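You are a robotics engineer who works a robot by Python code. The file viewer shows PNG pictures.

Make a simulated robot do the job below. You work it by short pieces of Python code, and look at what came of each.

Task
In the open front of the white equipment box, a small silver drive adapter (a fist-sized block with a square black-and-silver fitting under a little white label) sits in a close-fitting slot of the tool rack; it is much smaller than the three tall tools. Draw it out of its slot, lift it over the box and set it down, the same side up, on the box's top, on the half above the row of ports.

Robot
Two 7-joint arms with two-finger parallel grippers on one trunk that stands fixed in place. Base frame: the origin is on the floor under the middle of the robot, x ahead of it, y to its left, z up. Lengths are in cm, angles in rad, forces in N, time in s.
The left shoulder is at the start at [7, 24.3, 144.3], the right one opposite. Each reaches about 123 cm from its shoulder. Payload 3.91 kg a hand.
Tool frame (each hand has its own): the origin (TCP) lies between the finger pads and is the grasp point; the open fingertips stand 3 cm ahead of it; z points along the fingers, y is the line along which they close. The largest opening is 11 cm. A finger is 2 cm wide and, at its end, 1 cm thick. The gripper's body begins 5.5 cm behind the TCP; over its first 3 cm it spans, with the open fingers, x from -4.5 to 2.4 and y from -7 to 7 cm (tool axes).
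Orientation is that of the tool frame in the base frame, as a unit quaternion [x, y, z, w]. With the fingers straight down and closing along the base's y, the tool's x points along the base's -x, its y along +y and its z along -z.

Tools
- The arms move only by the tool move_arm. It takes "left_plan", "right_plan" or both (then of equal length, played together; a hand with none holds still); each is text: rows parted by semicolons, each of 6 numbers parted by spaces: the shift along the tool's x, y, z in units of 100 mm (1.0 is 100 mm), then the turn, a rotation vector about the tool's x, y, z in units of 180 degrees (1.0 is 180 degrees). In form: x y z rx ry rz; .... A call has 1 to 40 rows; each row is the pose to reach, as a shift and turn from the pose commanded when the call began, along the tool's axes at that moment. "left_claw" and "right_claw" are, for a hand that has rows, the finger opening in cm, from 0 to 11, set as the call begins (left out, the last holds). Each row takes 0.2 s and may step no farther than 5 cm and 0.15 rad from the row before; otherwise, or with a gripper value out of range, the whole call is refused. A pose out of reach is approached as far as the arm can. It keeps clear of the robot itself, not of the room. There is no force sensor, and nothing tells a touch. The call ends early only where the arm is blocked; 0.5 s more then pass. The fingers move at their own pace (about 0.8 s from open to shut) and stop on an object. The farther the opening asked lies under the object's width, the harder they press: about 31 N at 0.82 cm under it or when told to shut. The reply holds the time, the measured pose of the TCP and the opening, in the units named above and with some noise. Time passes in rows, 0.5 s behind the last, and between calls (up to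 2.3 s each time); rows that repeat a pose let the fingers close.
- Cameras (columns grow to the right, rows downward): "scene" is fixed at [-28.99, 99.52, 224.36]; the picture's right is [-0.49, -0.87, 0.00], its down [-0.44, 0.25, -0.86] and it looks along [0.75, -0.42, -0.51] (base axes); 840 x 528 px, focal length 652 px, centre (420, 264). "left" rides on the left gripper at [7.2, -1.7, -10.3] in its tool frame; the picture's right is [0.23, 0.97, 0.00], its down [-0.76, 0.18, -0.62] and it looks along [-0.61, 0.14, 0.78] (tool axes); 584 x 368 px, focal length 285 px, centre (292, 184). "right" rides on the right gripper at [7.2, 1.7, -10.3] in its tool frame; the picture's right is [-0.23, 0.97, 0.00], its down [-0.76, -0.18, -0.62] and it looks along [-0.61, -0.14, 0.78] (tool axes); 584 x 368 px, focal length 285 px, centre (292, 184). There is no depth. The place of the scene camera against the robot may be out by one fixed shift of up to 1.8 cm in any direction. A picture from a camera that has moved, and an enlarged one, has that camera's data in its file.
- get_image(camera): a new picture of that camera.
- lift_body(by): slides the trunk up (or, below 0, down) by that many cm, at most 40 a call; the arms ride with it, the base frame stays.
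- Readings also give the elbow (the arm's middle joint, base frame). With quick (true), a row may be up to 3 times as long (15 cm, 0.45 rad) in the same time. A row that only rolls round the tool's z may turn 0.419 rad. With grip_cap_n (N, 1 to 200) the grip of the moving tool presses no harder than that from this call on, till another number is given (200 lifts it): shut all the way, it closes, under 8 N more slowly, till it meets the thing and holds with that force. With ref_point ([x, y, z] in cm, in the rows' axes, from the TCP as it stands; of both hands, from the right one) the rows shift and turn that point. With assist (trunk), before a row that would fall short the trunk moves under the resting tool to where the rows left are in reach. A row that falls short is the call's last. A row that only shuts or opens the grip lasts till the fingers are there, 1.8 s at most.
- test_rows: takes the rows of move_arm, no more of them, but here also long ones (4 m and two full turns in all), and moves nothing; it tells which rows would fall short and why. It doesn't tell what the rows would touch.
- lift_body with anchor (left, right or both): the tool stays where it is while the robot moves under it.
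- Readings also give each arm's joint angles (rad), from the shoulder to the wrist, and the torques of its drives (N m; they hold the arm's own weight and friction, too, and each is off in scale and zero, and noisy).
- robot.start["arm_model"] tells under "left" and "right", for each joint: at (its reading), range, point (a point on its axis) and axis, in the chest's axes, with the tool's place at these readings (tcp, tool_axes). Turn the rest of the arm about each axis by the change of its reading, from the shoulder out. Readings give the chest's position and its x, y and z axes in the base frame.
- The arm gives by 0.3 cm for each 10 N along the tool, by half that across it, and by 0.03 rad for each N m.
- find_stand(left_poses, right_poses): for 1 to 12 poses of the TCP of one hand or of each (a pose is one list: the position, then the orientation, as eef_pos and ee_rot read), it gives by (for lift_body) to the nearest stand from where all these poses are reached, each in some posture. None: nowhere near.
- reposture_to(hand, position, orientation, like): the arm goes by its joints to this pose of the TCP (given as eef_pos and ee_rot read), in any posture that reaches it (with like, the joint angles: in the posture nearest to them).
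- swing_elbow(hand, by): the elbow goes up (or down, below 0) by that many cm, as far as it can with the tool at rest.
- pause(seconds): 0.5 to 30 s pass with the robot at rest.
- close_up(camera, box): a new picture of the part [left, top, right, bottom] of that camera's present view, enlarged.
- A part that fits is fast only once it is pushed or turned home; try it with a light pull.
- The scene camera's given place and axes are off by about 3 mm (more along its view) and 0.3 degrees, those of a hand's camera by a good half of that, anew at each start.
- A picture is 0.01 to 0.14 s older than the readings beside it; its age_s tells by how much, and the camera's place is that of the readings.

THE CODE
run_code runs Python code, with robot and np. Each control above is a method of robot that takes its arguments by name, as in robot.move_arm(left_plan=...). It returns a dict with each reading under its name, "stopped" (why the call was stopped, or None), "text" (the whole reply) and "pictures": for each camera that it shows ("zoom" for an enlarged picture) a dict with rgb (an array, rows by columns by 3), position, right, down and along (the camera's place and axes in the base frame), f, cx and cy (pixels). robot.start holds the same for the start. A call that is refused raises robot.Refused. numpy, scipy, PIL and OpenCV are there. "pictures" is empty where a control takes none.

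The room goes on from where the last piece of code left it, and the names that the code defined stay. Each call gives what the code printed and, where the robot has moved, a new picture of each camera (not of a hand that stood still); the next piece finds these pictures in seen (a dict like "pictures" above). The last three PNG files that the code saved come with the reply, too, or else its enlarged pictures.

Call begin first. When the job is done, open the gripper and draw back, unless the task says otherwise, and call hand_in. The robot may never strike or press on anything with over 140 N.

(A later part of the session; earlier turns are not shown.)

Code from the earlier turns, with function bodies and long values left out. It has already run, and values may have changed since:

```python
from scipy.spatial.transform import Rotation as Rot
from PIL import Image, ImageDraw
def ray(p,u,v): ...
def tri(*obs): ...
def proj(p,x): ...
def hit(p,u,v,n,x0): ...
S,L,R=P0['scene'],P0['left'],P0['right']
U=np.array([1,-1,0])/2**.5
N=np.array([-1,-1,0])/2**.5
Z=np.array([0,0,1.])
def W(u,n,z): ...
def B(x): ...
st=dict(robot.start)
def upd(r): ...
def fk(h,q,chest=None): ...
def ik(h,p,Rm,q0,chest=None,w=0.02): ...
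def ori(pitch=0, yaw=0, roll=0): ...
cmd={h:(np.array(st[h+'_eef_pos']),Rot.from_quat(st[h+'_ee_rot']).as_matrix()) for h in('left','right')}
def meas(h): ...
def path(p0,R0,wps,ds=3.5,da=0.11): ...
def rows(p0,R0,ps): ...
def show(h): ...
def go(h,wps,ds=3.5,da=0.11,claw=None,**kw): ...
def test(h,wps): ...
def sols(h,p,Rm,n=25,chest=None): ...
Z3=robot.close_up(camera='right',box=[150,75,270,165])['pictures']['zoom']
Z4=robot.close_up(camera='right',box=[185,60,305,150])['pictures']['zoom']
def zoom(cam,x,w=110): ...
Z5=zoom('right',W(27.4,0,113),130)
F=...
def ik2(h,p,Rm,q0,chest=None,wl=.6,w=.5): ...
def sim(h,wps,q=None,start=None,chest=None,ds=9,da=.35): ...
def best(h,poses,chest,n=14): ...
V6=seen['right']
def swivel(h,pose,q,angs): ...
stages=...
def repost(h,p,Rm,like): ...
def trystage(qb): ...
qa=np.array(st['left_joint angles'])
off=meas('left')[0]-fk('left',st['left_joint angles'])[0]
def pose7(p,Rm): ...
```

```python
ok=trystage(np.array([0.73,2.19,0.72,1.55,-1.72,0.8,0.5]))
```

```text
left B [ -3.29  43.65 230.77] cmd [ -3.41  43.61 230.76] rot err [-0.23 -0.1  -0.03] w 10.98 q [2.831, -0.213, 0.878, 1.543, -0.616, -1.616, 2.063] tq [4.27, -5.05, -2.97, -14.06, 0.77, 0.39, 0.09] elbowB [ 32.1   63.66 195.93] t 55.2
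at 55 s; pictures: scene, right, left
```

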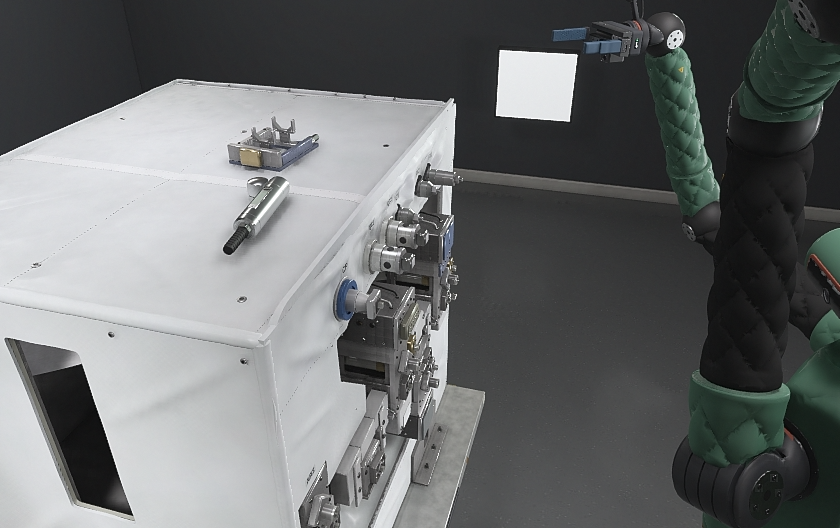

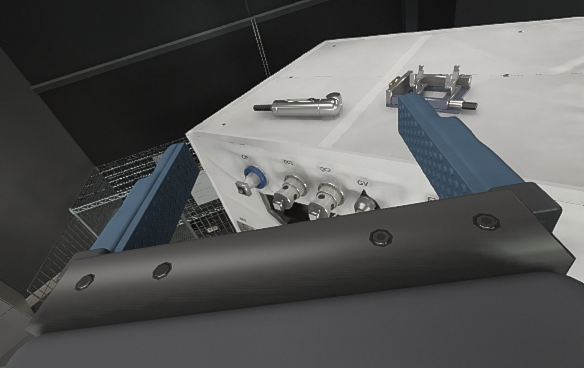

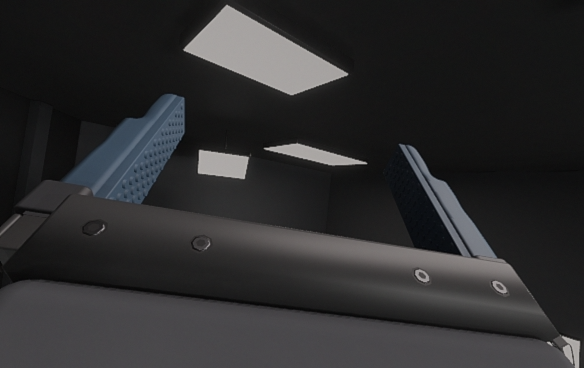

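```python
for dz in (50,60,70):
    print('trunk down',dz)
    wps=[(W(50,26,116+dz),ori(10,15)),(W(28.7,20,115+dz),ori(15,-4)),(W(28.5,6.3,114+dz),ori(15,-4)),(W(27,5,114+dz),ori(15,-4))]
    test('right',wps)
q=sim('right',[(W(50,26,176),ori(10,15)),(W(28.7,20,175),ori(15,-4)),(W(28.5,6.3,174),ori(15,-4)),(W(28.7,22,175),ori(15,-4)),(W(60,22,185),ori(15,0)),(W(60,-5,183),ori(15,0)),(W(60,-5,169),ori(15,0))],ds=12)
for nm,uv in dict(cyl_a=((254,108),(227,250)),cyl_b=((340,107),(282,183)),fork_tip=((476,106),(316,137))).items():
    x,e=tri((V6,*uv[0]),(S,*uv[1]));print(nm,B(x),e)
```

```text
trunk down 50
every row is in reach
trunk down 60
every row is in reach
trunk down 70
right hand would fall short: row 10 (row 10: the arm would meet the robot's body; short by 2.1 cm and 0.0 rad; the last pose is in reach with the trunk moved by 5.0 cm; with assist the robot looks for a place from which the rows are in reach)
[ 64.67  31.33 189.33] [ 1.62  0.18 -0.64  1.69 -1.76  1.03  0.26] e 0.0 m 0.59 el [ 93.59  69.81 150.01]
[ 57.33  28.67 182.67] [ 1.64  0.17 -0.8   1.8  -2.    1.02  0.53] e 0.0 m 0.57 el [ 92.78  68.84 150.49]
[ 50.  26. 176.] [ 1.69  0.12 -0.97  1.87 -2.22  1.07  0.81] e 0.0 m 0.52 el [ 90.61  66.67 152.56]
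[ 39.35  23.   175.5 ] [ 1.9  -0.02 -1.16  1.8  -2.32  1.17  1.14] e 0.0 m 0.39 el [ 83.14  63.29 163.34]
[ 28.7  20.  175. ] [ 2.17 -0.19 -1.32  1.64 -2.25  1.24  1.4 ] e 0.0 m 0.21 el [ 71.11  62.11 174.51]
[ 28.6   13.15 174.5 ] [ 2.23 -0.25 -1.44  1.47 -2.19  1.08  1.4 ] e 0.0 m 0.15 el [ 67.13  61.62 176.28]
[ 28.5   6.3 174. ] [ 2.25 -0.33 -1.51  1.28 -2.14  0.95  1.36] e 0.0 m 0.07 el [ 62.81  59.65 175.69]
[ 28.6   14.15 174.5 ] [ 2.31 -0.23 -1.5   1.5  -2.14  1.02  1.47] e 0.0 m 0.17 el [ 66.23  63.94 179.42]
[ 28.7  22.  175. ] [ 2.35 -0.13 -1.46  1.68 -2.12  1.1   1.54] e 0.0 m 0.27 el [ 69.09  67.95 182.04]
[ 39.13  22.   178.33] [ 2.29  0.02 -1.46  1.71 -2.09  1.02  1.4 ] e 0.0 m 0.42 el [ 77.1   71.8  180.46]
[ 49.57  22.   181.67] [ 2.24  0.16 -1.44  1.69 -2.02  0.93  1.2 ] e 0.0 m 0.56 el [ 83.58  75.64 178.02]
[ 60.  22. 185.] [ 2.18  0.26 -1.41  1.61 -1.9   0.86  0.96] e 0.0 m 0.66 el [ 88.38  78.86 175.19]
[ 60.    13.   184.33] [ 2.14  0.12 -1.44  1.4  -1.9   0.8   0.87] e 0.0 m 0.53 el [ 84.54  72.21 173.96]
[ 60.     4.   183.67] [ 2.11 -0.03 -1.45  1.14 -1.84  0.74  0.73] e 0.0 m 0.37 el [ 79.15  65.62 172.28]
[ 60.  -5. 183.] [ 2.07 -0.24 -1.44  0.76 -1.71  0.68  0.47] e 0.0 m 0.16 el [ 70.78  58.66 169.59]
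[ 60.  -5. 176.] [ 2.03 -0.18 -1.52  0.92 -1.83  0.62  0.65] e 0.0 m 0.22 el [ 74.37  59.43 167.67]
[ 60.  -5. 169.] [ 1.97 -0.14 -1.57  1.04 -1.99  0.59  0.82] e 0.0 m 0.26 el [ 76.94  59.61 165.08]
cyl_a [ 17.19 -14.99 172.19] [0.82 0.82]
cyl_b [ 44.4  -18.69 172.2 ] [0.76 0.76]
fork_tip [ 73.51 -24.32 171.28] [0.71 0.71]
at 55 s; pictures: scene
```

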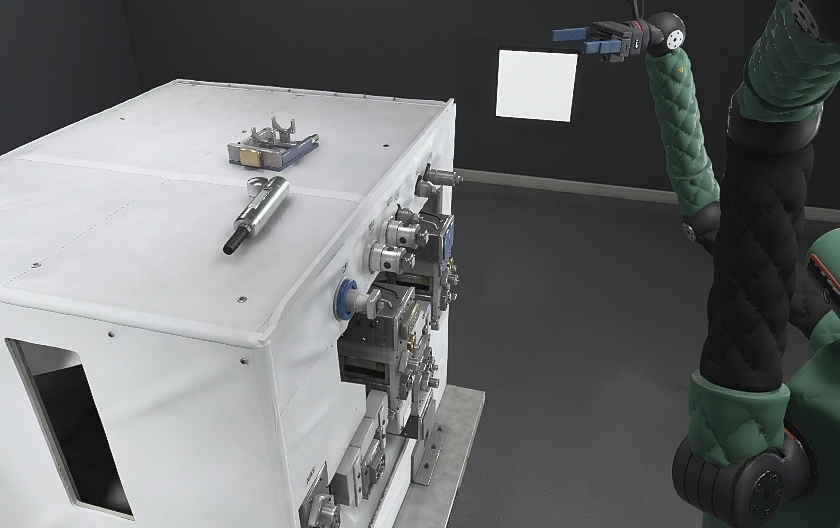

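```python
def lift(by,**kw):
    z0=st['chest position'][2]
    r=upd(robot.lift_body(by=by,**kw))
    if r['stopped']: print('STOP',r['text'])
    print('chest',st['chest position'],st['trunk travel left (down, up)'])
    for h in cmd:
        cmd[h]=(meas(h)[0],cmd[h][1]);show(h)
    return r
r=go('right',[(W(55,28,176),ori(8,15))])
wl=[(W(-8,34,210),ori(-15,-35)),(W(-12,28,185),ori(-5,-55))]
test('left',wl)
q=sim('left',wl,ds=14)
```

```text
right B [ 55.34  28.16 175.87] cmd [ 55.  28. 176.] rot err [-0.31  0.32  0.34] w 11.01 q [1.532, 0.12, -0.798, 1.941, -2.251, 1.166, 0.674] tq [51.83, -0.12, 12.17, -1.1, -0.51, -0.47, -0.37] elbowB [ 91.27  66.45 144.94] t 57.4
left hand would fall short: row 6, 7 (row 6: joint 1, 6 at its end (1 is at the shoulder); short by 5.5 cm and 0.087 rad; another posture of the arm reaches the last pose; with assist the robot looks for a place from which the rows are in reach)
[ -5.71  38.8  220.38] [ 2.74 -0.13  0.83  1.68 -0.72 -1.87  2.02] e 0.0 m 0.13 el [ 32.09  57.44 195.3 ]
[ -8.  34. 210.] [ 2.79 -0.12  0.95  1.76 -1.02 -1.96  1.8 ] e 0.0 m 0.05 el [ 29.85  58.35 196.14]
[-10.   31.  197.5] [ 2.96 -0.1   1.18  1.88 -1.31 -2.    1.47] e 0.11 m 0.01 el [ 23.11  62.93 198.12]
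[-12.  28. 185.] [ 2.96  0.01  1.26  1.98 -1.5  -2.    1.21] e 4.26 m 0.01 el [ 19.29  58.74 197.98]
at 57 s; pictures: scene, right
```

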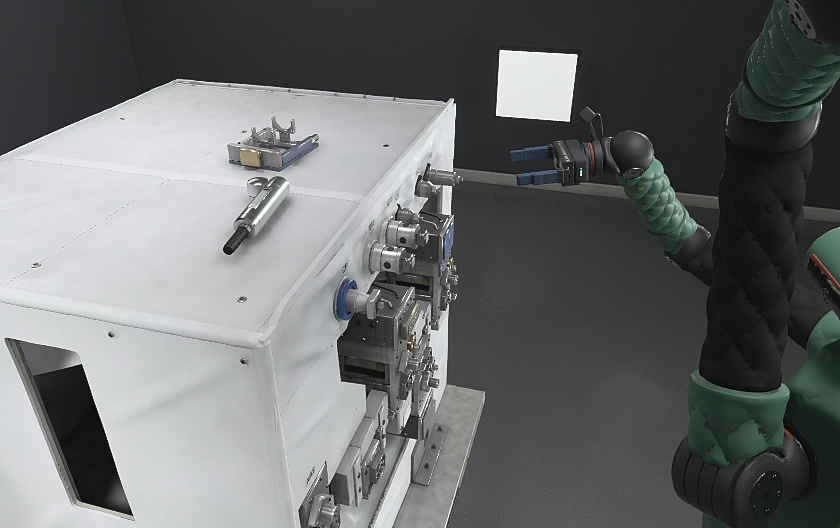

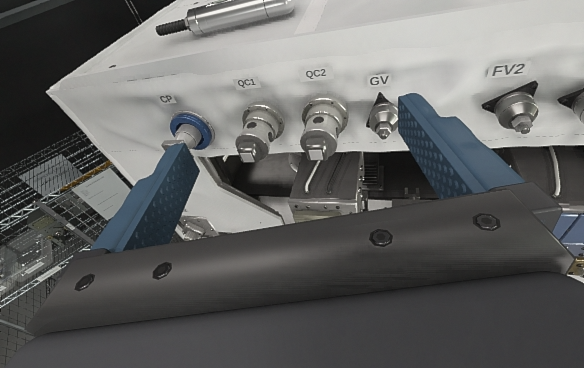

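```python
wl=[(W(-8,32,210),ori(-8,-35)),(W(-12,22,186),ori(15,-52))]
t=robot.test_rows(left_plan=rows(*cmd['left'],path(*cmd['left'],wl,8,.3)))['text'];print(t)
if 'every row' in t:
    r=go('left',wl)
    r=lift(-25)
```

```text
every row is in reach
left B [-12.07  21.67 185.69] cmd [-12.  22. 186.] rot err [ 0.03  0.2  -0.18] w 10.98 q [2.894, 0.079, 1.225, 1.773, -1.688, -2.019, 1.23] tq [6.35, -22.08, -6.14, -14.84, 0.84, -0.47, 0.08] elbowB [ 18.88  53.82 196.65] t 61.6
chest [0.68, 0.33, 119.63] [-63.8, 30.2]
left B [-12.2   21.79 161.  ] cmd [-12.2   21.79 161.  ] rot err [-0.13  0.2  -0.16] w 10.98 q [2.894, 0.08, 1.227, 1.777, -1.688, -2.016, 1.225] tq [5.19, -21.35, -5.49, -15.59, 1.1, -0.25, 0.17] elbowB [ 18.99  53.56 171.6 ] t 65.3
right B [ 55.13  28.11 150.93] cmd [ 55.13  28.11 150.93] rot err [-0.2   0.34  0.22] w 11.01 q [1.532, 0.124, -0.798, 1.941, -2.25, 1.164, 0.672] tq [50.3, -0.85, 11.9, -0.73, -0.46, -0.56, -0.46] elbowB [ 91.46  66.57 119.93] t 65.3
at 65 s; pictures: scene, right, left
```

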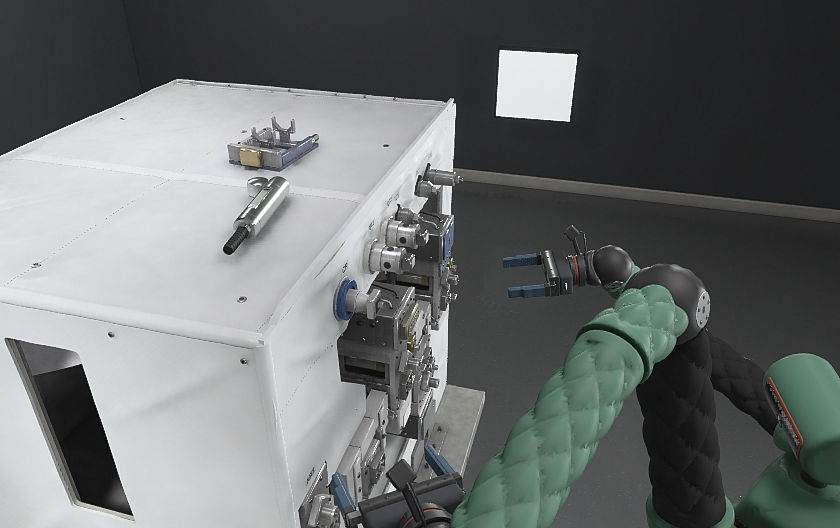

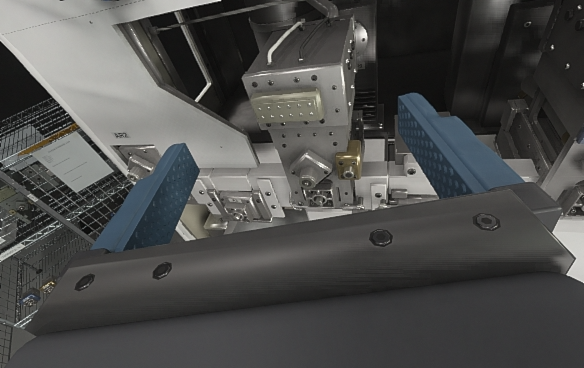

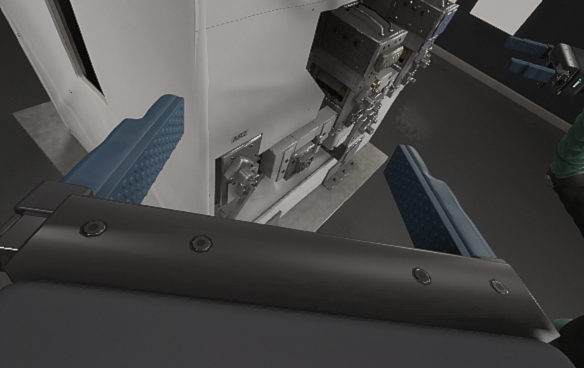

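```python
r=lift(-25)
wps=[(W(40,22,121),ori(12,5)),(W(28.3,18,118),ori(15,-3))]
test('right',wps)
r=go('right',wps)
ZR1=zoom('right',W(28.7,4,114),150)
ZL1=zoom('left',W(28.7,4,114),100)
```

```text
chest [0.64, 0.23, 94.3] [-38.8, 55.2]
left B [-11.99  21.82 135.98] cmd [-11.99  21.82 135.98] rot err [-0.29  0.2  -0.14] w 10.98 q [2.896, 0.079, 1.229, 1.768, -1.686, -2.016, 1.234] tq [5.44, -20.98, -5.32, -15.45, 0.88, -0.28, 0.1] elbowB [ 18.77  53.8  146.53] t 68.9
right B [ 55.3   28.28 125.97] cmd [ 55.3   28.28 125.97] rot err [-0.13  0.39  0.28] w 11.01 q [1.536, 0.122, -0.796, 1.932, -2.244, 1.162, 0.668] tq [50.32, -0.42, 11.77, -0.29, -0.6, -0.59, -0.42] elbowB [91.12 66.29 95.38] t 68.9
every row is in reach
right B [ 28.19  17.9  117.85] cmd [ 28.3  18.  118. ] rot err [-0.25  0.31  0.54] w 11.01 q [1.934, -0.243, -1.26, 1.695, -2.461, 1.347, 1.349] tq [41.67, 11.62, 15.69, -5.22, -0.92, 0.06, -0.37] elbowB [ 72.23  56.45 113.74] t 71.1
at 71 s; pictures: scene, right, left, 073_zoom.png, 075_zoom.png
```

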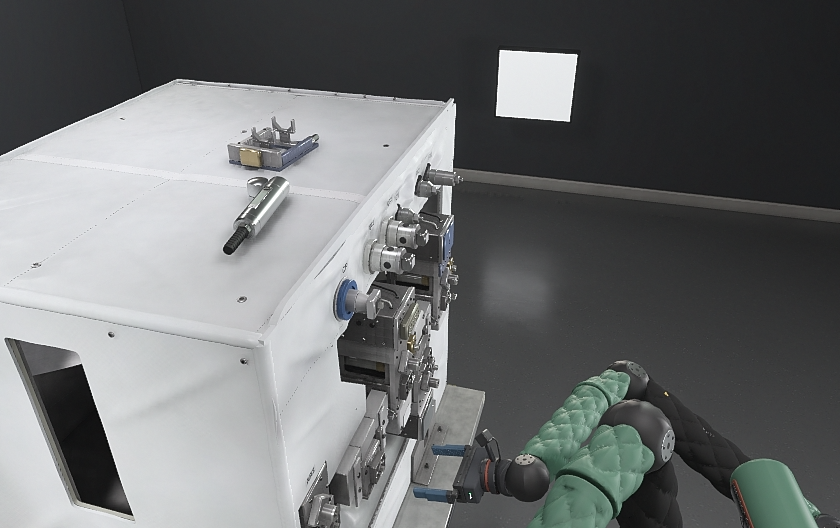

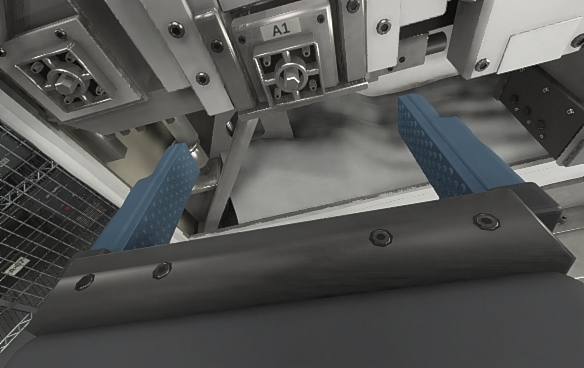

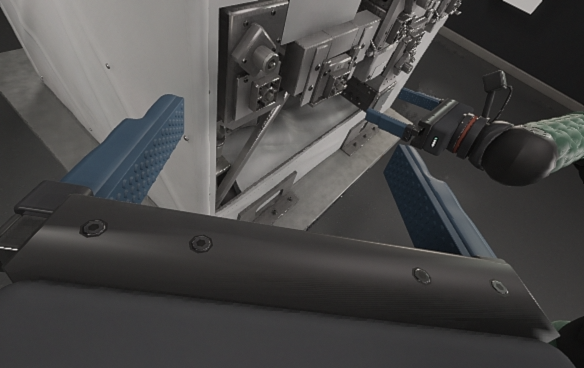

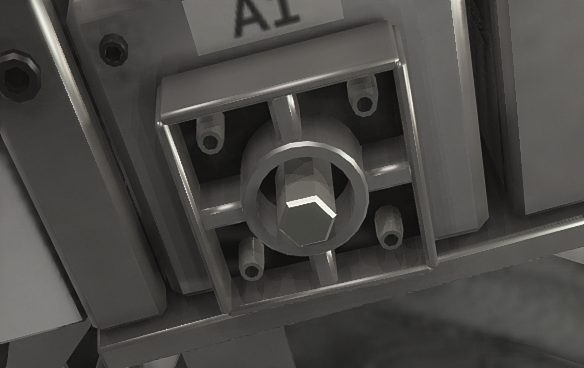

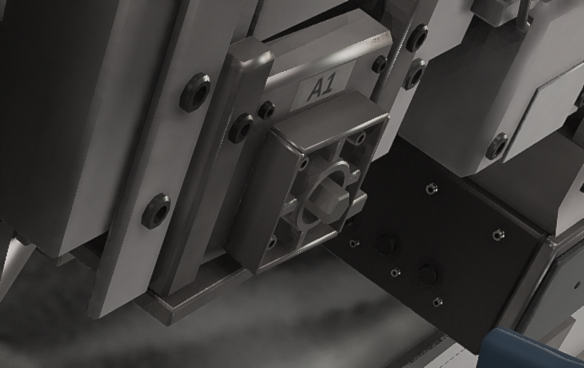

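```python
ZR1b=zoom('right',W(28.7,4,115),220)
wps=[(W(28.3,17,114.5),ori(-15,-3))]
r=go('right',wps)
ZR2=zoom('right',W(28.7,4,115),200)
ZR2b=zoom('right',W(28.7,4,115),130)
```

```text
right B [ 28.16  16.93 114.7 ] cmd [ 28.3  17.  114.5] rot err [-0.01 -1.03  0.12] w 11.01 q [2.405, -0.264, -1.789, 1.775, -2.859, 1.22, 2.232] tq [34.41, 24.32, 9.9, -10.46, -0.63, 0.85, -0.4] elbowB [ 62.3   64.67 131.63] t 73.5
at 74 s; pictures: scene, right, 078_zoom.png, 081_zoom.png, 083_zoom.png
```

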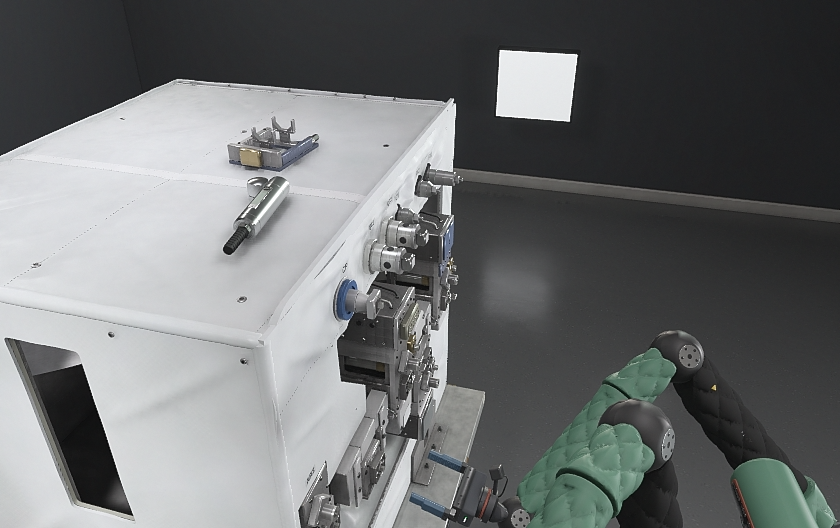

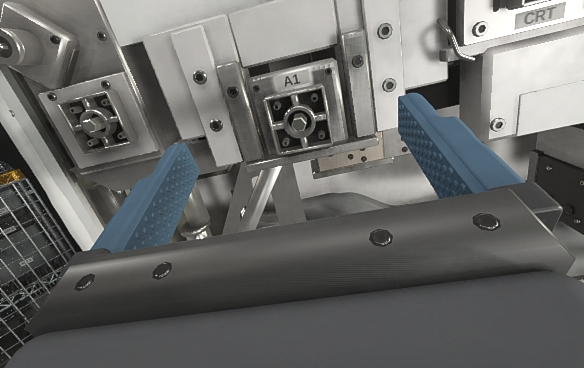

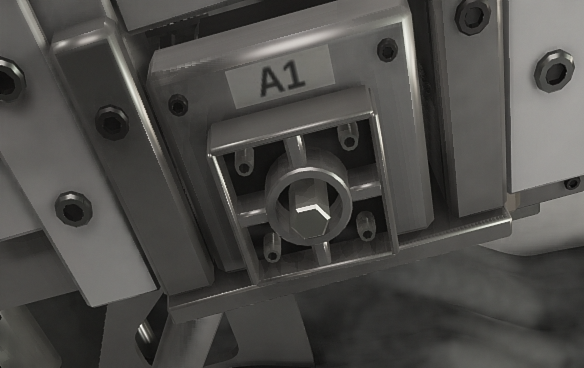

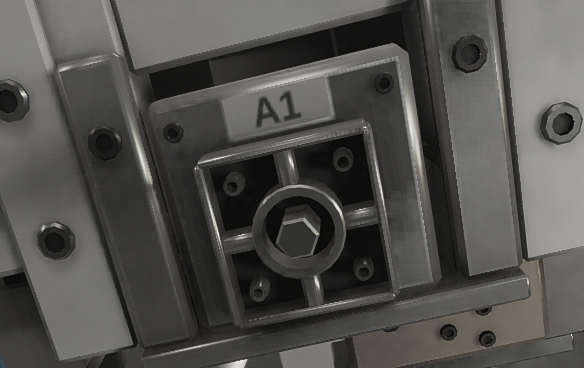

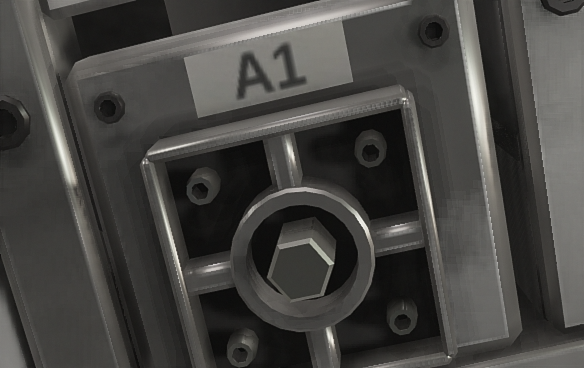

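```python
G={'sL':[(178,104),(173,132),(267,109)],'sR':[(387,49),(384,84),(380,64)],'pTL':[(244,168),(233,185),(304,161)],'pTR':[(349,142),(343,160),(361,138)],'pBL':[(274,256),(259,293),(273,243)],
'hex':[(312,223),(297,239),(335,206)],'rL':[(112,122),(104,142),(241,127)],'rR':[(473,16),(470,53),(419,38)],'oLB':[(72,210),(56,240),(157,210)],'oRB':[(555,71),(562,122),(417,73)],
'TL':[(209,155),(195,165),(301,156)],'TR':[(375,113),(370,123),(388,117)],'BL':[(257,287),(238,329),(256,275)]}
for k,v in G.items():
    x,e=tri((ZR1b,*v[0]),(ZR2,*v[1]));s=f'{k:4} RR {B(x)} {e}'
    x,e=tri((ZR1b,*v[0]),(ZR2,*v[1]),(ZL1,*v[2]));s+=f' RRL {B(x)} {e}'
    if k in F:
        x,e=tri((ZR1b,*v[0]),(ZR2,*v[1]),(Z3,*F[k][0]),(Z4,*F[k][1]),(Z5,*F[k][2]));s+=f' R5 {B(x)} {e.max():.2f}'
    print(s)
for nm,uv,n in [('plate TL',(150,106),3.1),('plate TR',(408,48),3.6),('plate BR',(441,283),3.6),('plate BL',(208,326),3.1),('roof L',(137,72),2.0),('roof R',(405,3),2.0),('railL in',(196,336),3.3),('railR in',(468,274),3.3),('shelf L',(143,350),4),('shelf R',(528,277),4),('fit BR',(399,298),5.1)]:
    print(nm,B(hit(ZR2,*uv,N,W(0,n,0))))
```

```text
sL   RR [ 25.63   2.36 117.07] [0.19 0.19] RRL [ 25.83   3.33 117.4 ] [0.16 0.35 0.21] R5 [ 25.72   3.42 117.34] 0.31
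sR   RR [ 32.02   2.71 117.02] [0.18 0.18] RRL [ 31.96   3.77 117.38] [0.16 0.37 0.22] R5 [ 31.85   3.83 117.34] 0.28
pTL  RR [ 27.12   3.88 115.38] [0.16 0.16] RRL [ 27.25   4.61 115.72] [0.12 0.32 0.22]
pTR  RR [ 30.37   4.14 115.4 ] [0.17 0.17] RRL [ 30.39   4.87 115.72] [0.14 0.31 0.18]
pBL  RR [ 27.13   3.85 112.05] [0.19 0.19] RRL [ 27.26   4.67 112.52] [0.17 0.33 0.18]
hex  RR [ 28.69   5.06 113.69] [0.21 0.21] RRL [ 28.76   5.67 114.05] [0.16 0.34 0.22] R5 [ 28.69   5.84 114.1 ] 0.30
rL   RR [ 23.6    2.72 117.27] [0.19 0.19] RRL [ 23.88   3.65 117.59] [0.17 0.36 0.21] R5 [ 23.79   3.8  117.56] 0.31
rR   RR [ 34.51   2.92 117.31] [0.18 0.18] RRL [ 34.39   3.74 117.6 ] [0.13 0.34 0.23] R5 [ 34.3    3.72 117.55] 0.24
oLB  RR [ 21.03   2.24 114.72] [0.14 0.14] RRL [ 21.38   3.11 115.11] [0.12 0.31 0.2 ] R5 [ 21.26   3.19 115.08] 0.26
oRB  RR [ 37.08   2.29 114.75] [0.18 0.18] RRL [ 36.85   3.24 115.18] [0.13 0.36 0.25] R5 [ 36.78   3.15 115.07] 0.24
TL   RR [ 26.25   4.12 116.19] [0.18 0.18] RRL [ 26.38   4.82 116.46] [0.17 0.29 0.14] R5 [ 26.32   4.89 116.49] 0.26
TR   RR [ 31.25   4.57 116.26] [0.15 0.15] RRL [ 31.24   5.14 116.48] [0.13 0.24 0.12] R5 [ 31.19   5.14 116.46] 0.37
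BL   RR [ 26.24   3.99 111.11] [0.19 0.19] RRL [ 26.41   4.9  111.66] [0.17 0.34 0.18] R5 [ 26.31   4.99 111.66] 0.30
plate TL [ 25.09   3.1  117.97]
plate TR [ 32.54   3.6  117.85]
plate BR [ 32.48   3.6  111.04]
plate BL [ 25.02   3.1  111.13]
roof L [ 24.81   2.   118.92]
roof R [ 32.86   2.   118.97]
railL in [ 24.59   3.3  110.96]
railR in [ 33.38   3.3  111.05]
shelf L [ 22.96   4.   111.1 ]
shelf R [ 35.02   4.   110.77]
fit BR [ 31.02   5.1  111.34]
at 74 s; pictures: none, as the robot has not moved
```

```python
RG=ori(20,-4)
AX=U*np.sin(np.radians(-4))+N*np.cos(np.radians(4))   # adapter's outward axis
PG=W(28.63,6.66,114.9)
wps=[(PG+AX*9,RG),(PG+AX*3.2,RG),(PG,RG)]
test('right',wps)
r=go('right',wps[:1],claw=6.0)
r=go('right',wps[1:2],ds=1.5)
ZR3=zoom('right',W(28.7,5,114),220)
ZL3=zoom('left',W(28.7,5,114),100)
```

```text
every row is in reach
right B [ 27.99  15.37 114.95] cmd [ 28.    15.64 114.9 ] rot err [-0.14 -1.09  0.17] w 6.0 q [2.484, -0.236, -1.714, 1.62, -2.014, 0.864, 1.686] tq [33.64, 26.35, 8.97, -12.14, -0.71, 0.39, -0.35] elbowB [ 61.49  67.5  134.9 ] t 75.9
right B [ 28.37   9.63 114.96] cmd [ 28.41   9.85 114.9 ] rot err [-0.14 -1.09  0.17] w 6.0 q [2.339, -0.286, -1.66, 1.475, -2.059, 0.909, 1.543] tq [37.95, 24.79, 11.0, -11.27, -0.81, 0.23, -0.35] elbowB [ 62.62  62.32 129.34] t 77.4
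at 77 s; pictures: scene, right, 089_zoom.png, 091_zoom.png
```

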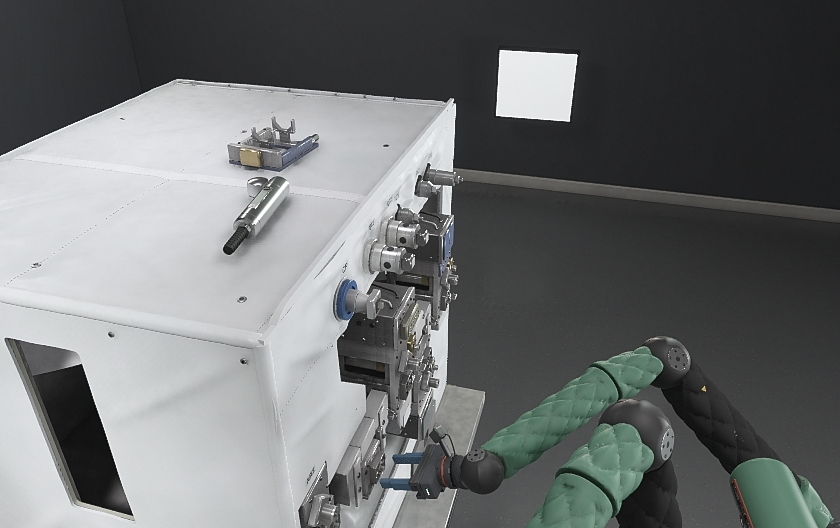

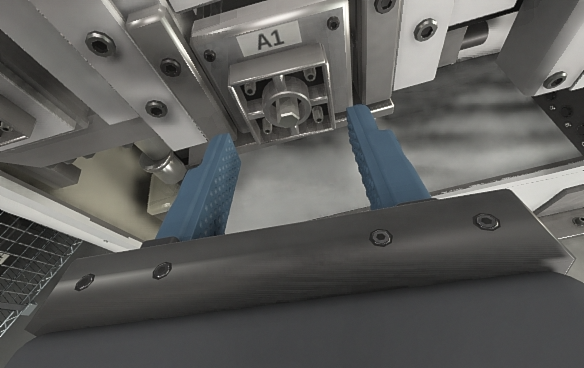

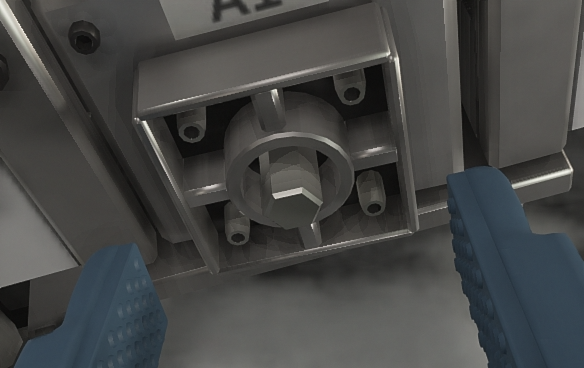

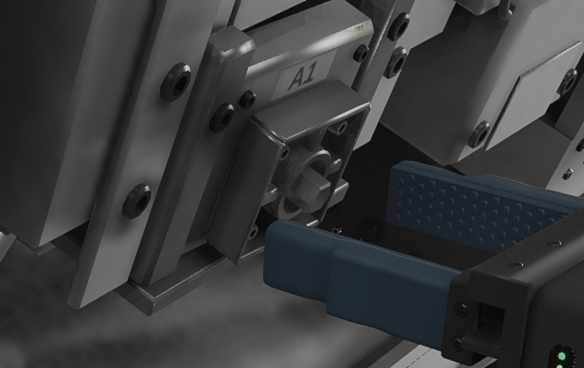

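```python
def avg(h,n=4):
    ps=[];qs=[]
    for i in range(n):
        upd(robot.pause(seconds=0.5));ps.append(st[h+'_eef_pos']);qs.append(st[h+'_ee_rot'])
    return np.mean(ps,0),Rot.from_quat(qs).mean().as_matrix()
cmd['right']=avg('right');print(B(cmd['right'][0]),np.degrees(Rot.from_matrix(RG.T@cmd['right'][1]).as_rotvec()))
p,Rm=cmd['right']
for k,a,b in [('TL',(136,121),(285,146)),('TR',(392,55),(371,102)),('BL',(217,273),(238,263)),('sL',(85,37),(248,99)),('pTR',(351,94),(342,128)),('pTL',(191,131),(285,152)),('tipR upper inner',(447,175),(392,165)),('tipL upper inner',(136,244),(279,220))]:
    x,e=tri((ZR3,*a),(ZL3,*b));print(k,B(x),e,'tool',Rm.T@(x-p))
def mark(pic,pts,fn):
    im=Image.fromarray(np.array(pic['rgb'],np.uint8)).resize((1168,736));d=ImageDraw.Draw(im);s=1168/pic['rgb'].shape[1]
    for x in pts:
        c=proj(pic,x)*s;d.ellipse([c[0]-3,c[1]-3,c[0]+3,c[1]+3],outline='red',width=2)
    im.save(fn)
pts=[p+Rm@np.array([x,y,3]) for x in(-1,1) for y in(-3,3)]+[W(26.32,4.86,116.48),W(31.2,5.15,116.48),W(26.32,4.86,111.66),W(31.2,5.15,111.66)]
mark(ZR3,pts,'a.png');mark(ZL3,pts,'b.png')
```

```text
[ 28.38   9.58 114.92] [-0.14 -1.09  0.17]
TL [ 26.32   5.08 116.63] [0.03 0.03] tool [ 3.15 -2.39  3.44]
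TR [ 31.06   5.37 116.75] [0.04 0.04] tool [3.29 2.36 3.44]
BL [ 26.35   5.02 111.92] [0.05 0.05] tool [-1.22 -2.36  5.18]
sL [ 25.77   3.53 117.56] [0.01 0.01] tool [ 4.55 -3.05  4.51]
pTR [ 30.25   5.08 115.9 ] [0.01 0.01] tool [2.58 1.53 3.97]
pTL [ 27.14   4.81 115.91] [0. 0.] tool [ 2.59 -1.59  4.  ]
tipR upper inner [ 31.57   6.81 115.02] [0.01 0.01] tool [1.17 2.97 2.76]
tipL upper inner [ 25.5    6.23 114.81] [0.01 0.01] tool [ 1.02 -3.12  2.96]
at 79 s; pictures: scene, a.png, b.png
```

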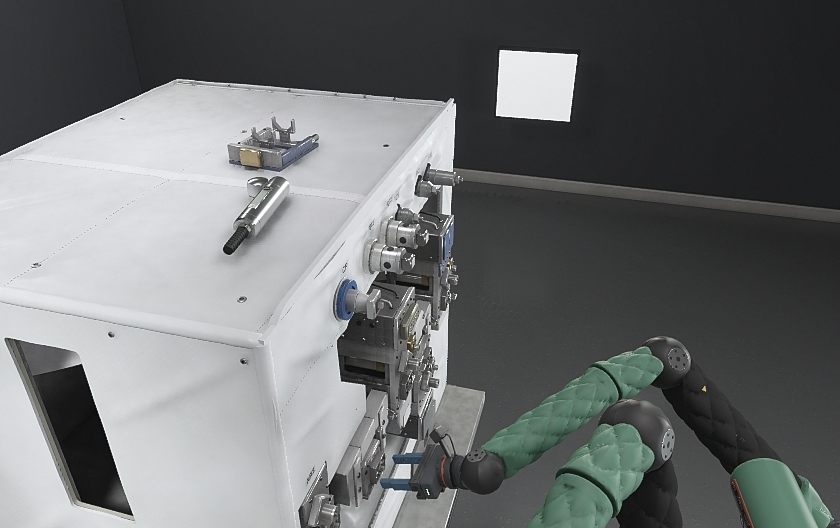

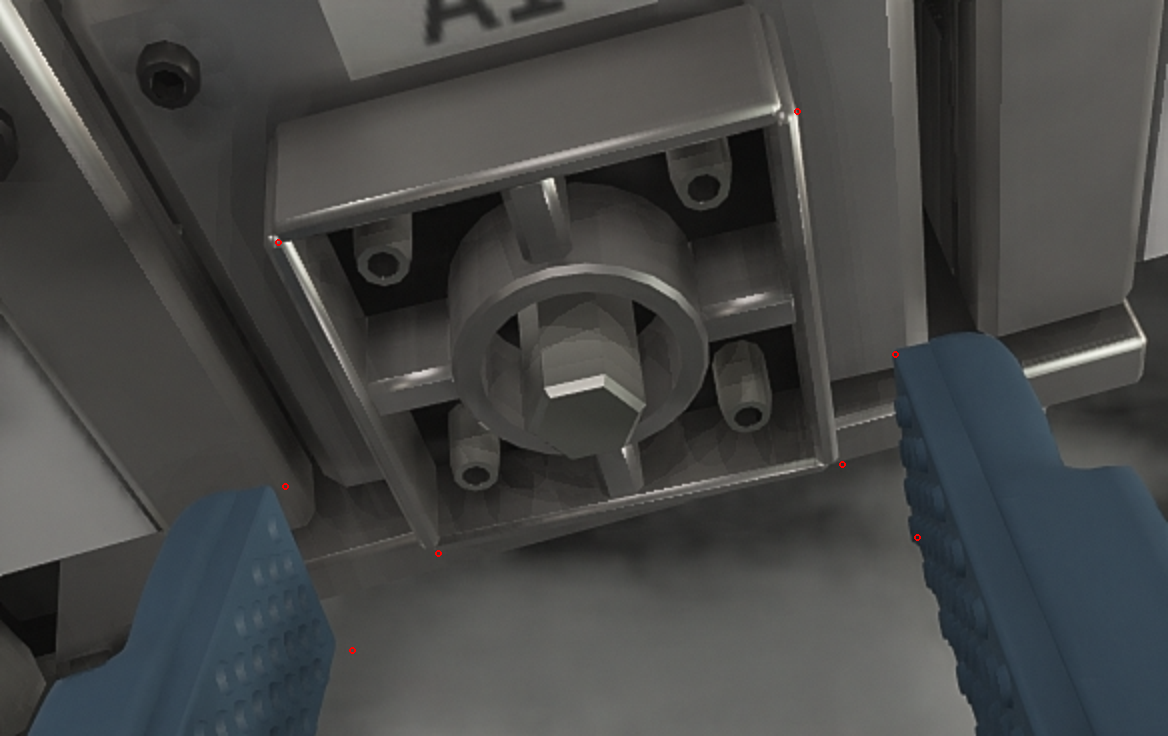

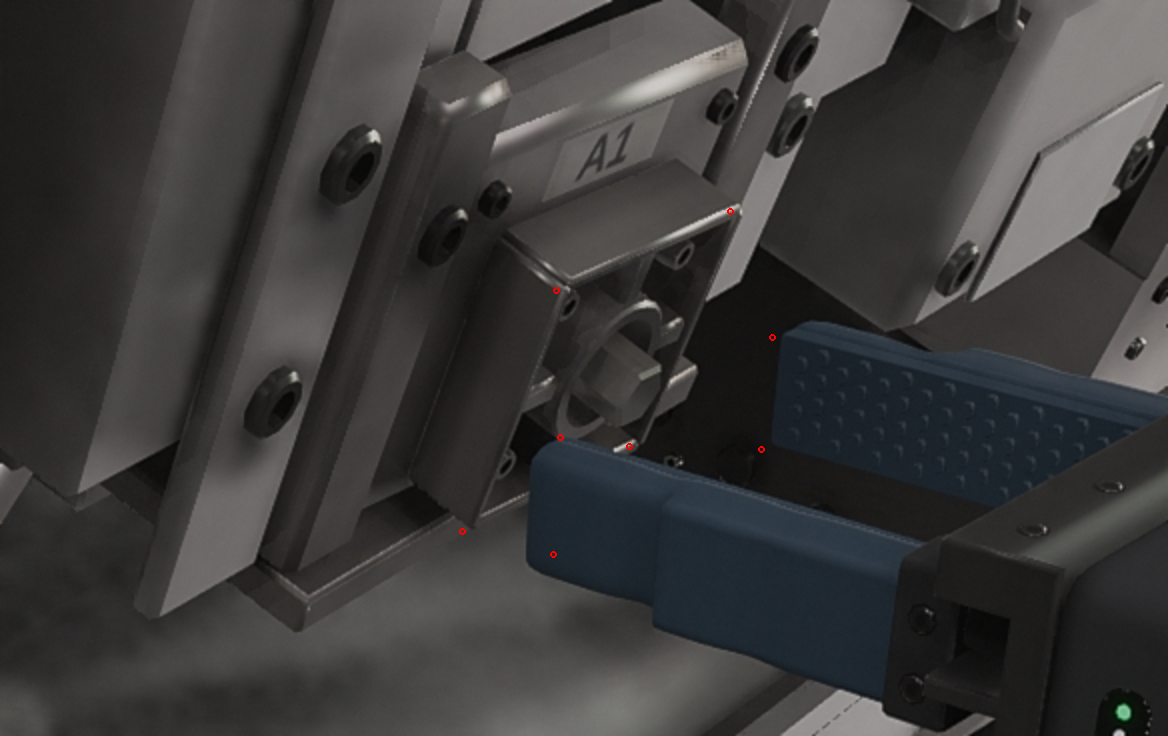

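```python
p,RG=cmd['right']
PG=p-AX*2.8+Z*0.05
r=go('right',[(PG,RG)],ds=0.7)
ZR4=zoom('right',W(28.7,5,114),260)
ZL4=zoom('left',W(28.7,5,114),100)
```

```text
right B [ 28.59   6.82 115.05] cmd [ 28.58   6.79 114.97] rot err [ 0. -0. -0.] w 5.99 q [2.267, -0.314, -1.621, 1.396, -2.086, 0.93, 1.463] tq [40.69, 22.9, 11.97, -9.81, -0.83, 0.05, -0.33] elbowB [ 63.41  60.25 126.31] t 80.9
at 81 s; pictures: scene, right, 100_zoom.png, 102_zoom.png
```

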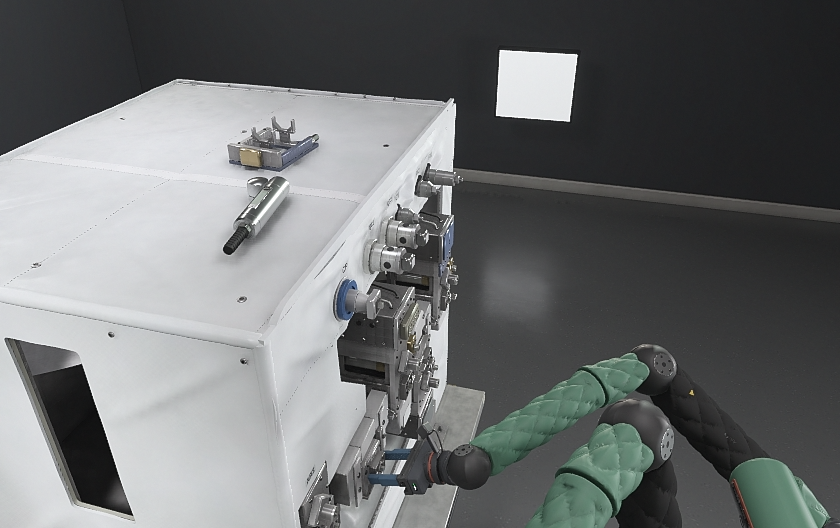

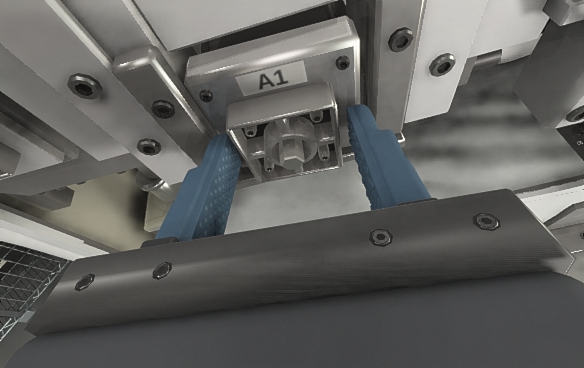

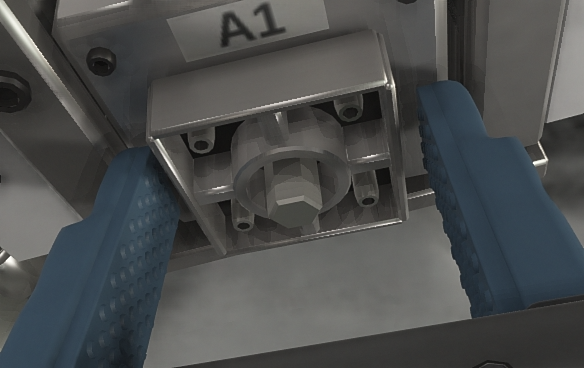

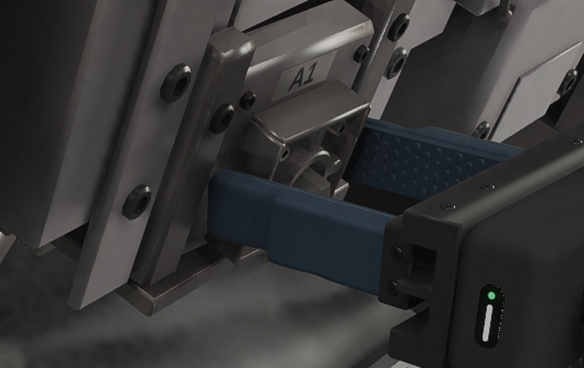

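```python
def grip(h,w,n=5,**kw):
    r=upd(robot.move_arm(**{h+'_plan':'; '.join(['0 0 0 0 0 0']*n),h+'_claw':w},**kw));show(h);return r
r=grip('right',0)
ZR5=zoom('right',W(28.7,5,115),300)
if 4.3<st['right_grip_width']<5.3:
    r=go('right',[(PG+AX*0.8+U*0.05,RG),(PG+N*2.0+U*0.1,Rot.from_rotvec(Z*np.radians(1.5)).as_matrix()@RG)],ds=0.4)
    ZR6=zoom('right',W(28.7,7,115),300)
    ZL6=zoom('left',W(28.7,5,114),100)
```

```text
right B [ 28.61   6.84 115.08] cmd [ 28.58   6.79 114.97] rot err [ 0.12 -0.05 -0.18] w 5.05 q [2.265, -0.311, -1.62, 1.398, -2.082, 0.927, 1.456] tq [39.51, 24.44, 12.14, -10.29, -0.86, 0.16, -0.37] elbowB [ 63.45  59.87 126.49] t 82.2
right B [ 28.57   8.77 115.11] cmd [ 28.68   8.79 114.97] rot err [ 0.1  -0.33 -0.14] w 5.05 q [2.269, -0.281, -1.607, 1.457, -2.091, 0.93, 1.468] tq [40.3, 23.37, 11.72, -10.07, -1.11, 0.3, -0.32] elbowB [ 64.88  60.89 127.16] t 83.8
at 84 s; pictures: scene, right, 106_zoom.png, 109_zoom.png, 111_zoom.png
```

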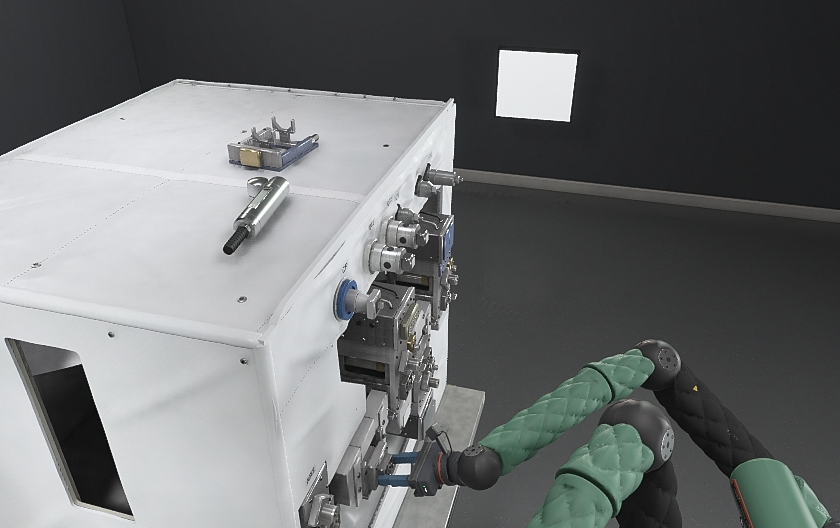

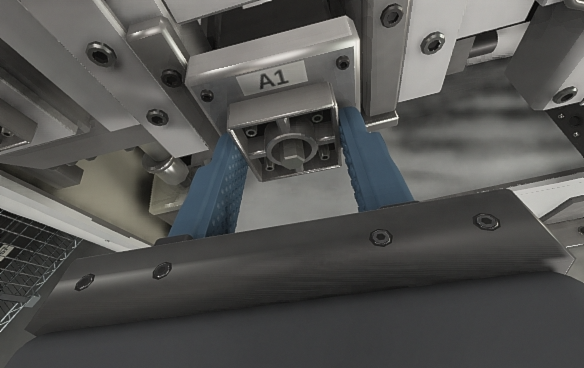

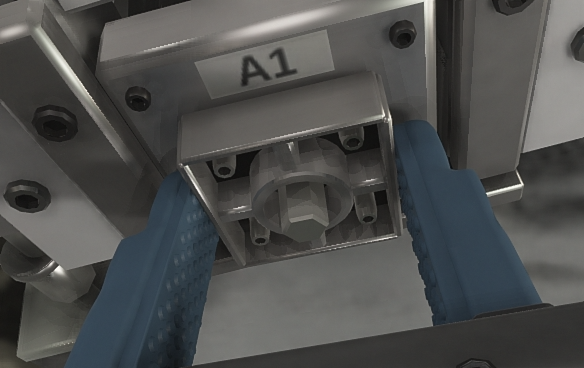

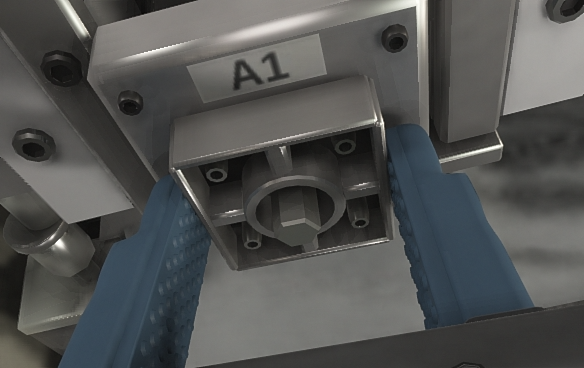

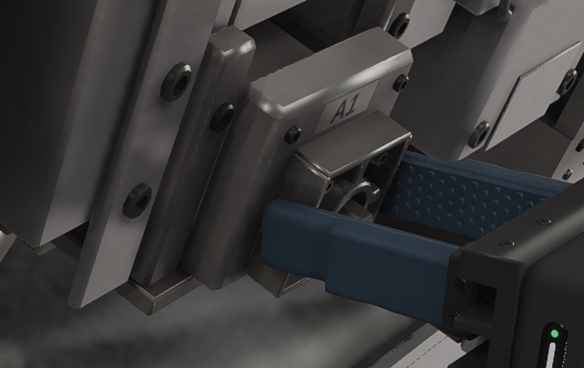

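```python
R0=Rot.from_rotvec(Z*np.radians(3.5)).as_matrix()@RG
r=go('right',[(PG+N*4.5+U*0.3,R0)],ds=0.4)
ZR7=robot.close_up(camera='right',box=[140,0,440,189])['pictures']['zoom']
ZL7=zoom('left',W(28.7,5,114),100)
ZS7=zoom('scene',W(29.5,5,115),140)
```

```text
right B [ 28.86  11.25 115.13] cmd [ 28.88  11.29 114.97] rot err [ 0.2  -0.22 -0.18] w 5.05 q [2.267, -0.236, -1.592, 1.534, -2.105, 0.925, 1.477] tq [40.19, 23.61, 13.76, -11.35, -1.2, 0.24, -0.33] elbowB [ 66.83  62.26 127.47] t 85.8
at 86 s; pictures: scene, right, 114_zoom.png, 116_zoom.png, 118_zoom.png
```

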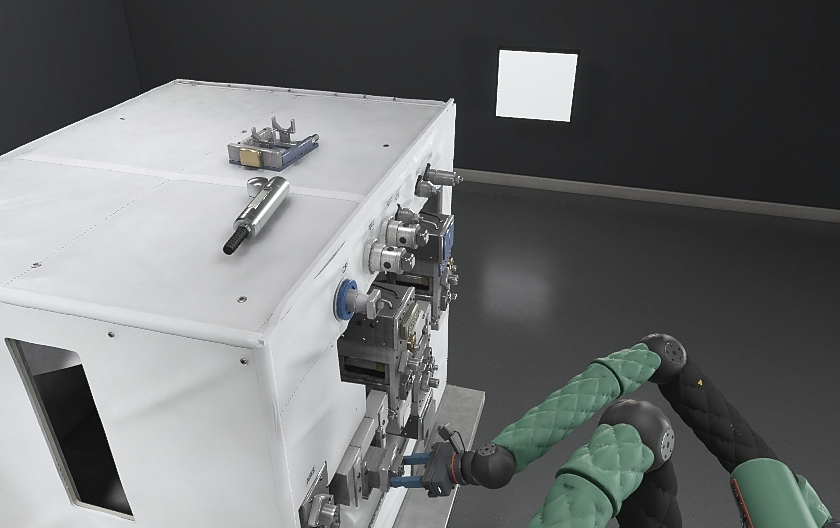

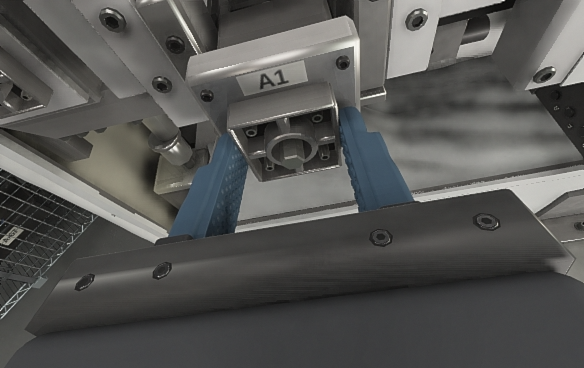

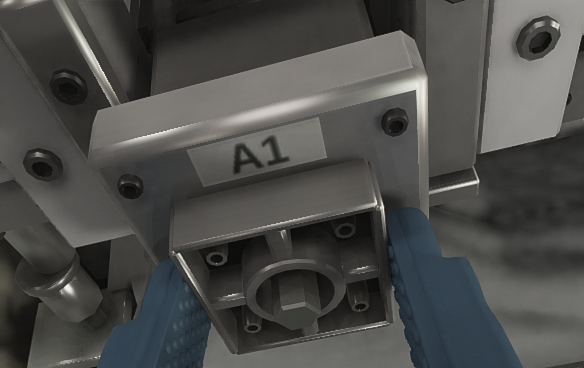

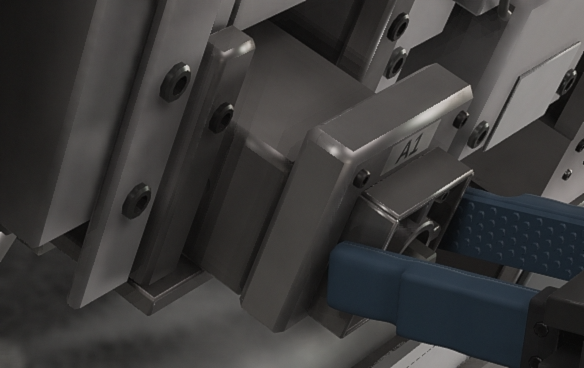

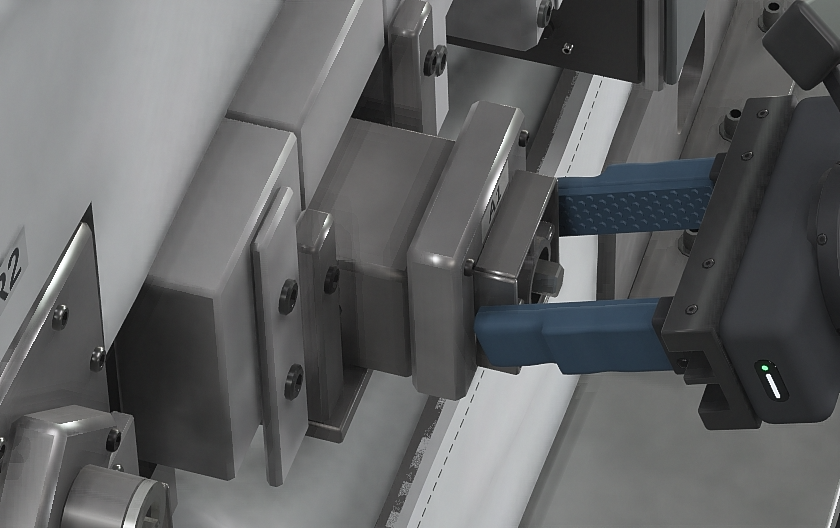

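```python
import cv2
def tq(n=8):
    a=[]
    for i in range(n):
        upd(robot.pause(seconds=0.5));a.append(st['right_joint torques'])
    return np.mean(a,0)
def held():
    return robot.close_up(camera='right',box=[140,0,440,189])['pictures']['zoom']
def shift(a,b):
    ga=cv2.cvtColor(np.array(a['rgb'],np.uint8),cv2.COLOR_RGB2GRAY);gb=cv2.cvtColor(np.array(b['rgb'],np.uint8),cv2.COLOR_RGB2GRAY);out=[]
    for (x,y,w) in [(260,153,30),(131,186,18),(395,122,18)]:
        t=ga[y-w:y+w,x-w:x+w];m=cv2.matchTemplate(gb,t,cv2.TM_CCOEFF_NORMED)
        m2=m[max(0,y-w-50):y-w+50,max(0,x-w-20):x-w+20];j,i=np.unravel_index(m2.argmax(),m2.shape)
        out.append((int(i+max(0,x-w-20)+w-x),int(j+max(0,y-w-50)+w-y),round(float(m2.max()),2)))
    return out
print(tq(4))
r=go('right',[(PG+N*4.5+U*0.3+Z*0.6,R0)],ds=0.2)
a=held();print(shift(ZR7,a))
print(tq(8))
a=held();print(shift(ZR7,a))
ZL8=zoom('left',W(28.7,5,114),100)
```

```text
[40.57 20.94 13.65 -9.78 -1.04  0.02 -0.39]
right B [ 28.95  11.4  115.54] cmd [ 28.88  11.29 115.57] rot err [ 0.06 -0.74 -0.12] w 5.05 q [2.271, -0.236, -1.585, 1.527, -2.084, 0.929, 1.457] tq [41.86, 25.92, 15.47, -12.39, -2.1, -0.03, -0.39] elbowB [ 66.59  62.33 127.28] t 88.8
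[(0, 0, 1.0), (0, 0, 1.0), (0, 0, 1.0)]
[ 42.94  25.04  15.35 -12.6   -2.03   0.03  -0.35]
[(0, 0, 1.0), (0, 0, 0.99), (0, 0, 1.0)]
at 93 s; pictures: scene, right, 125_zoom.png, 134_zoom.png, 136_zoom.png
```

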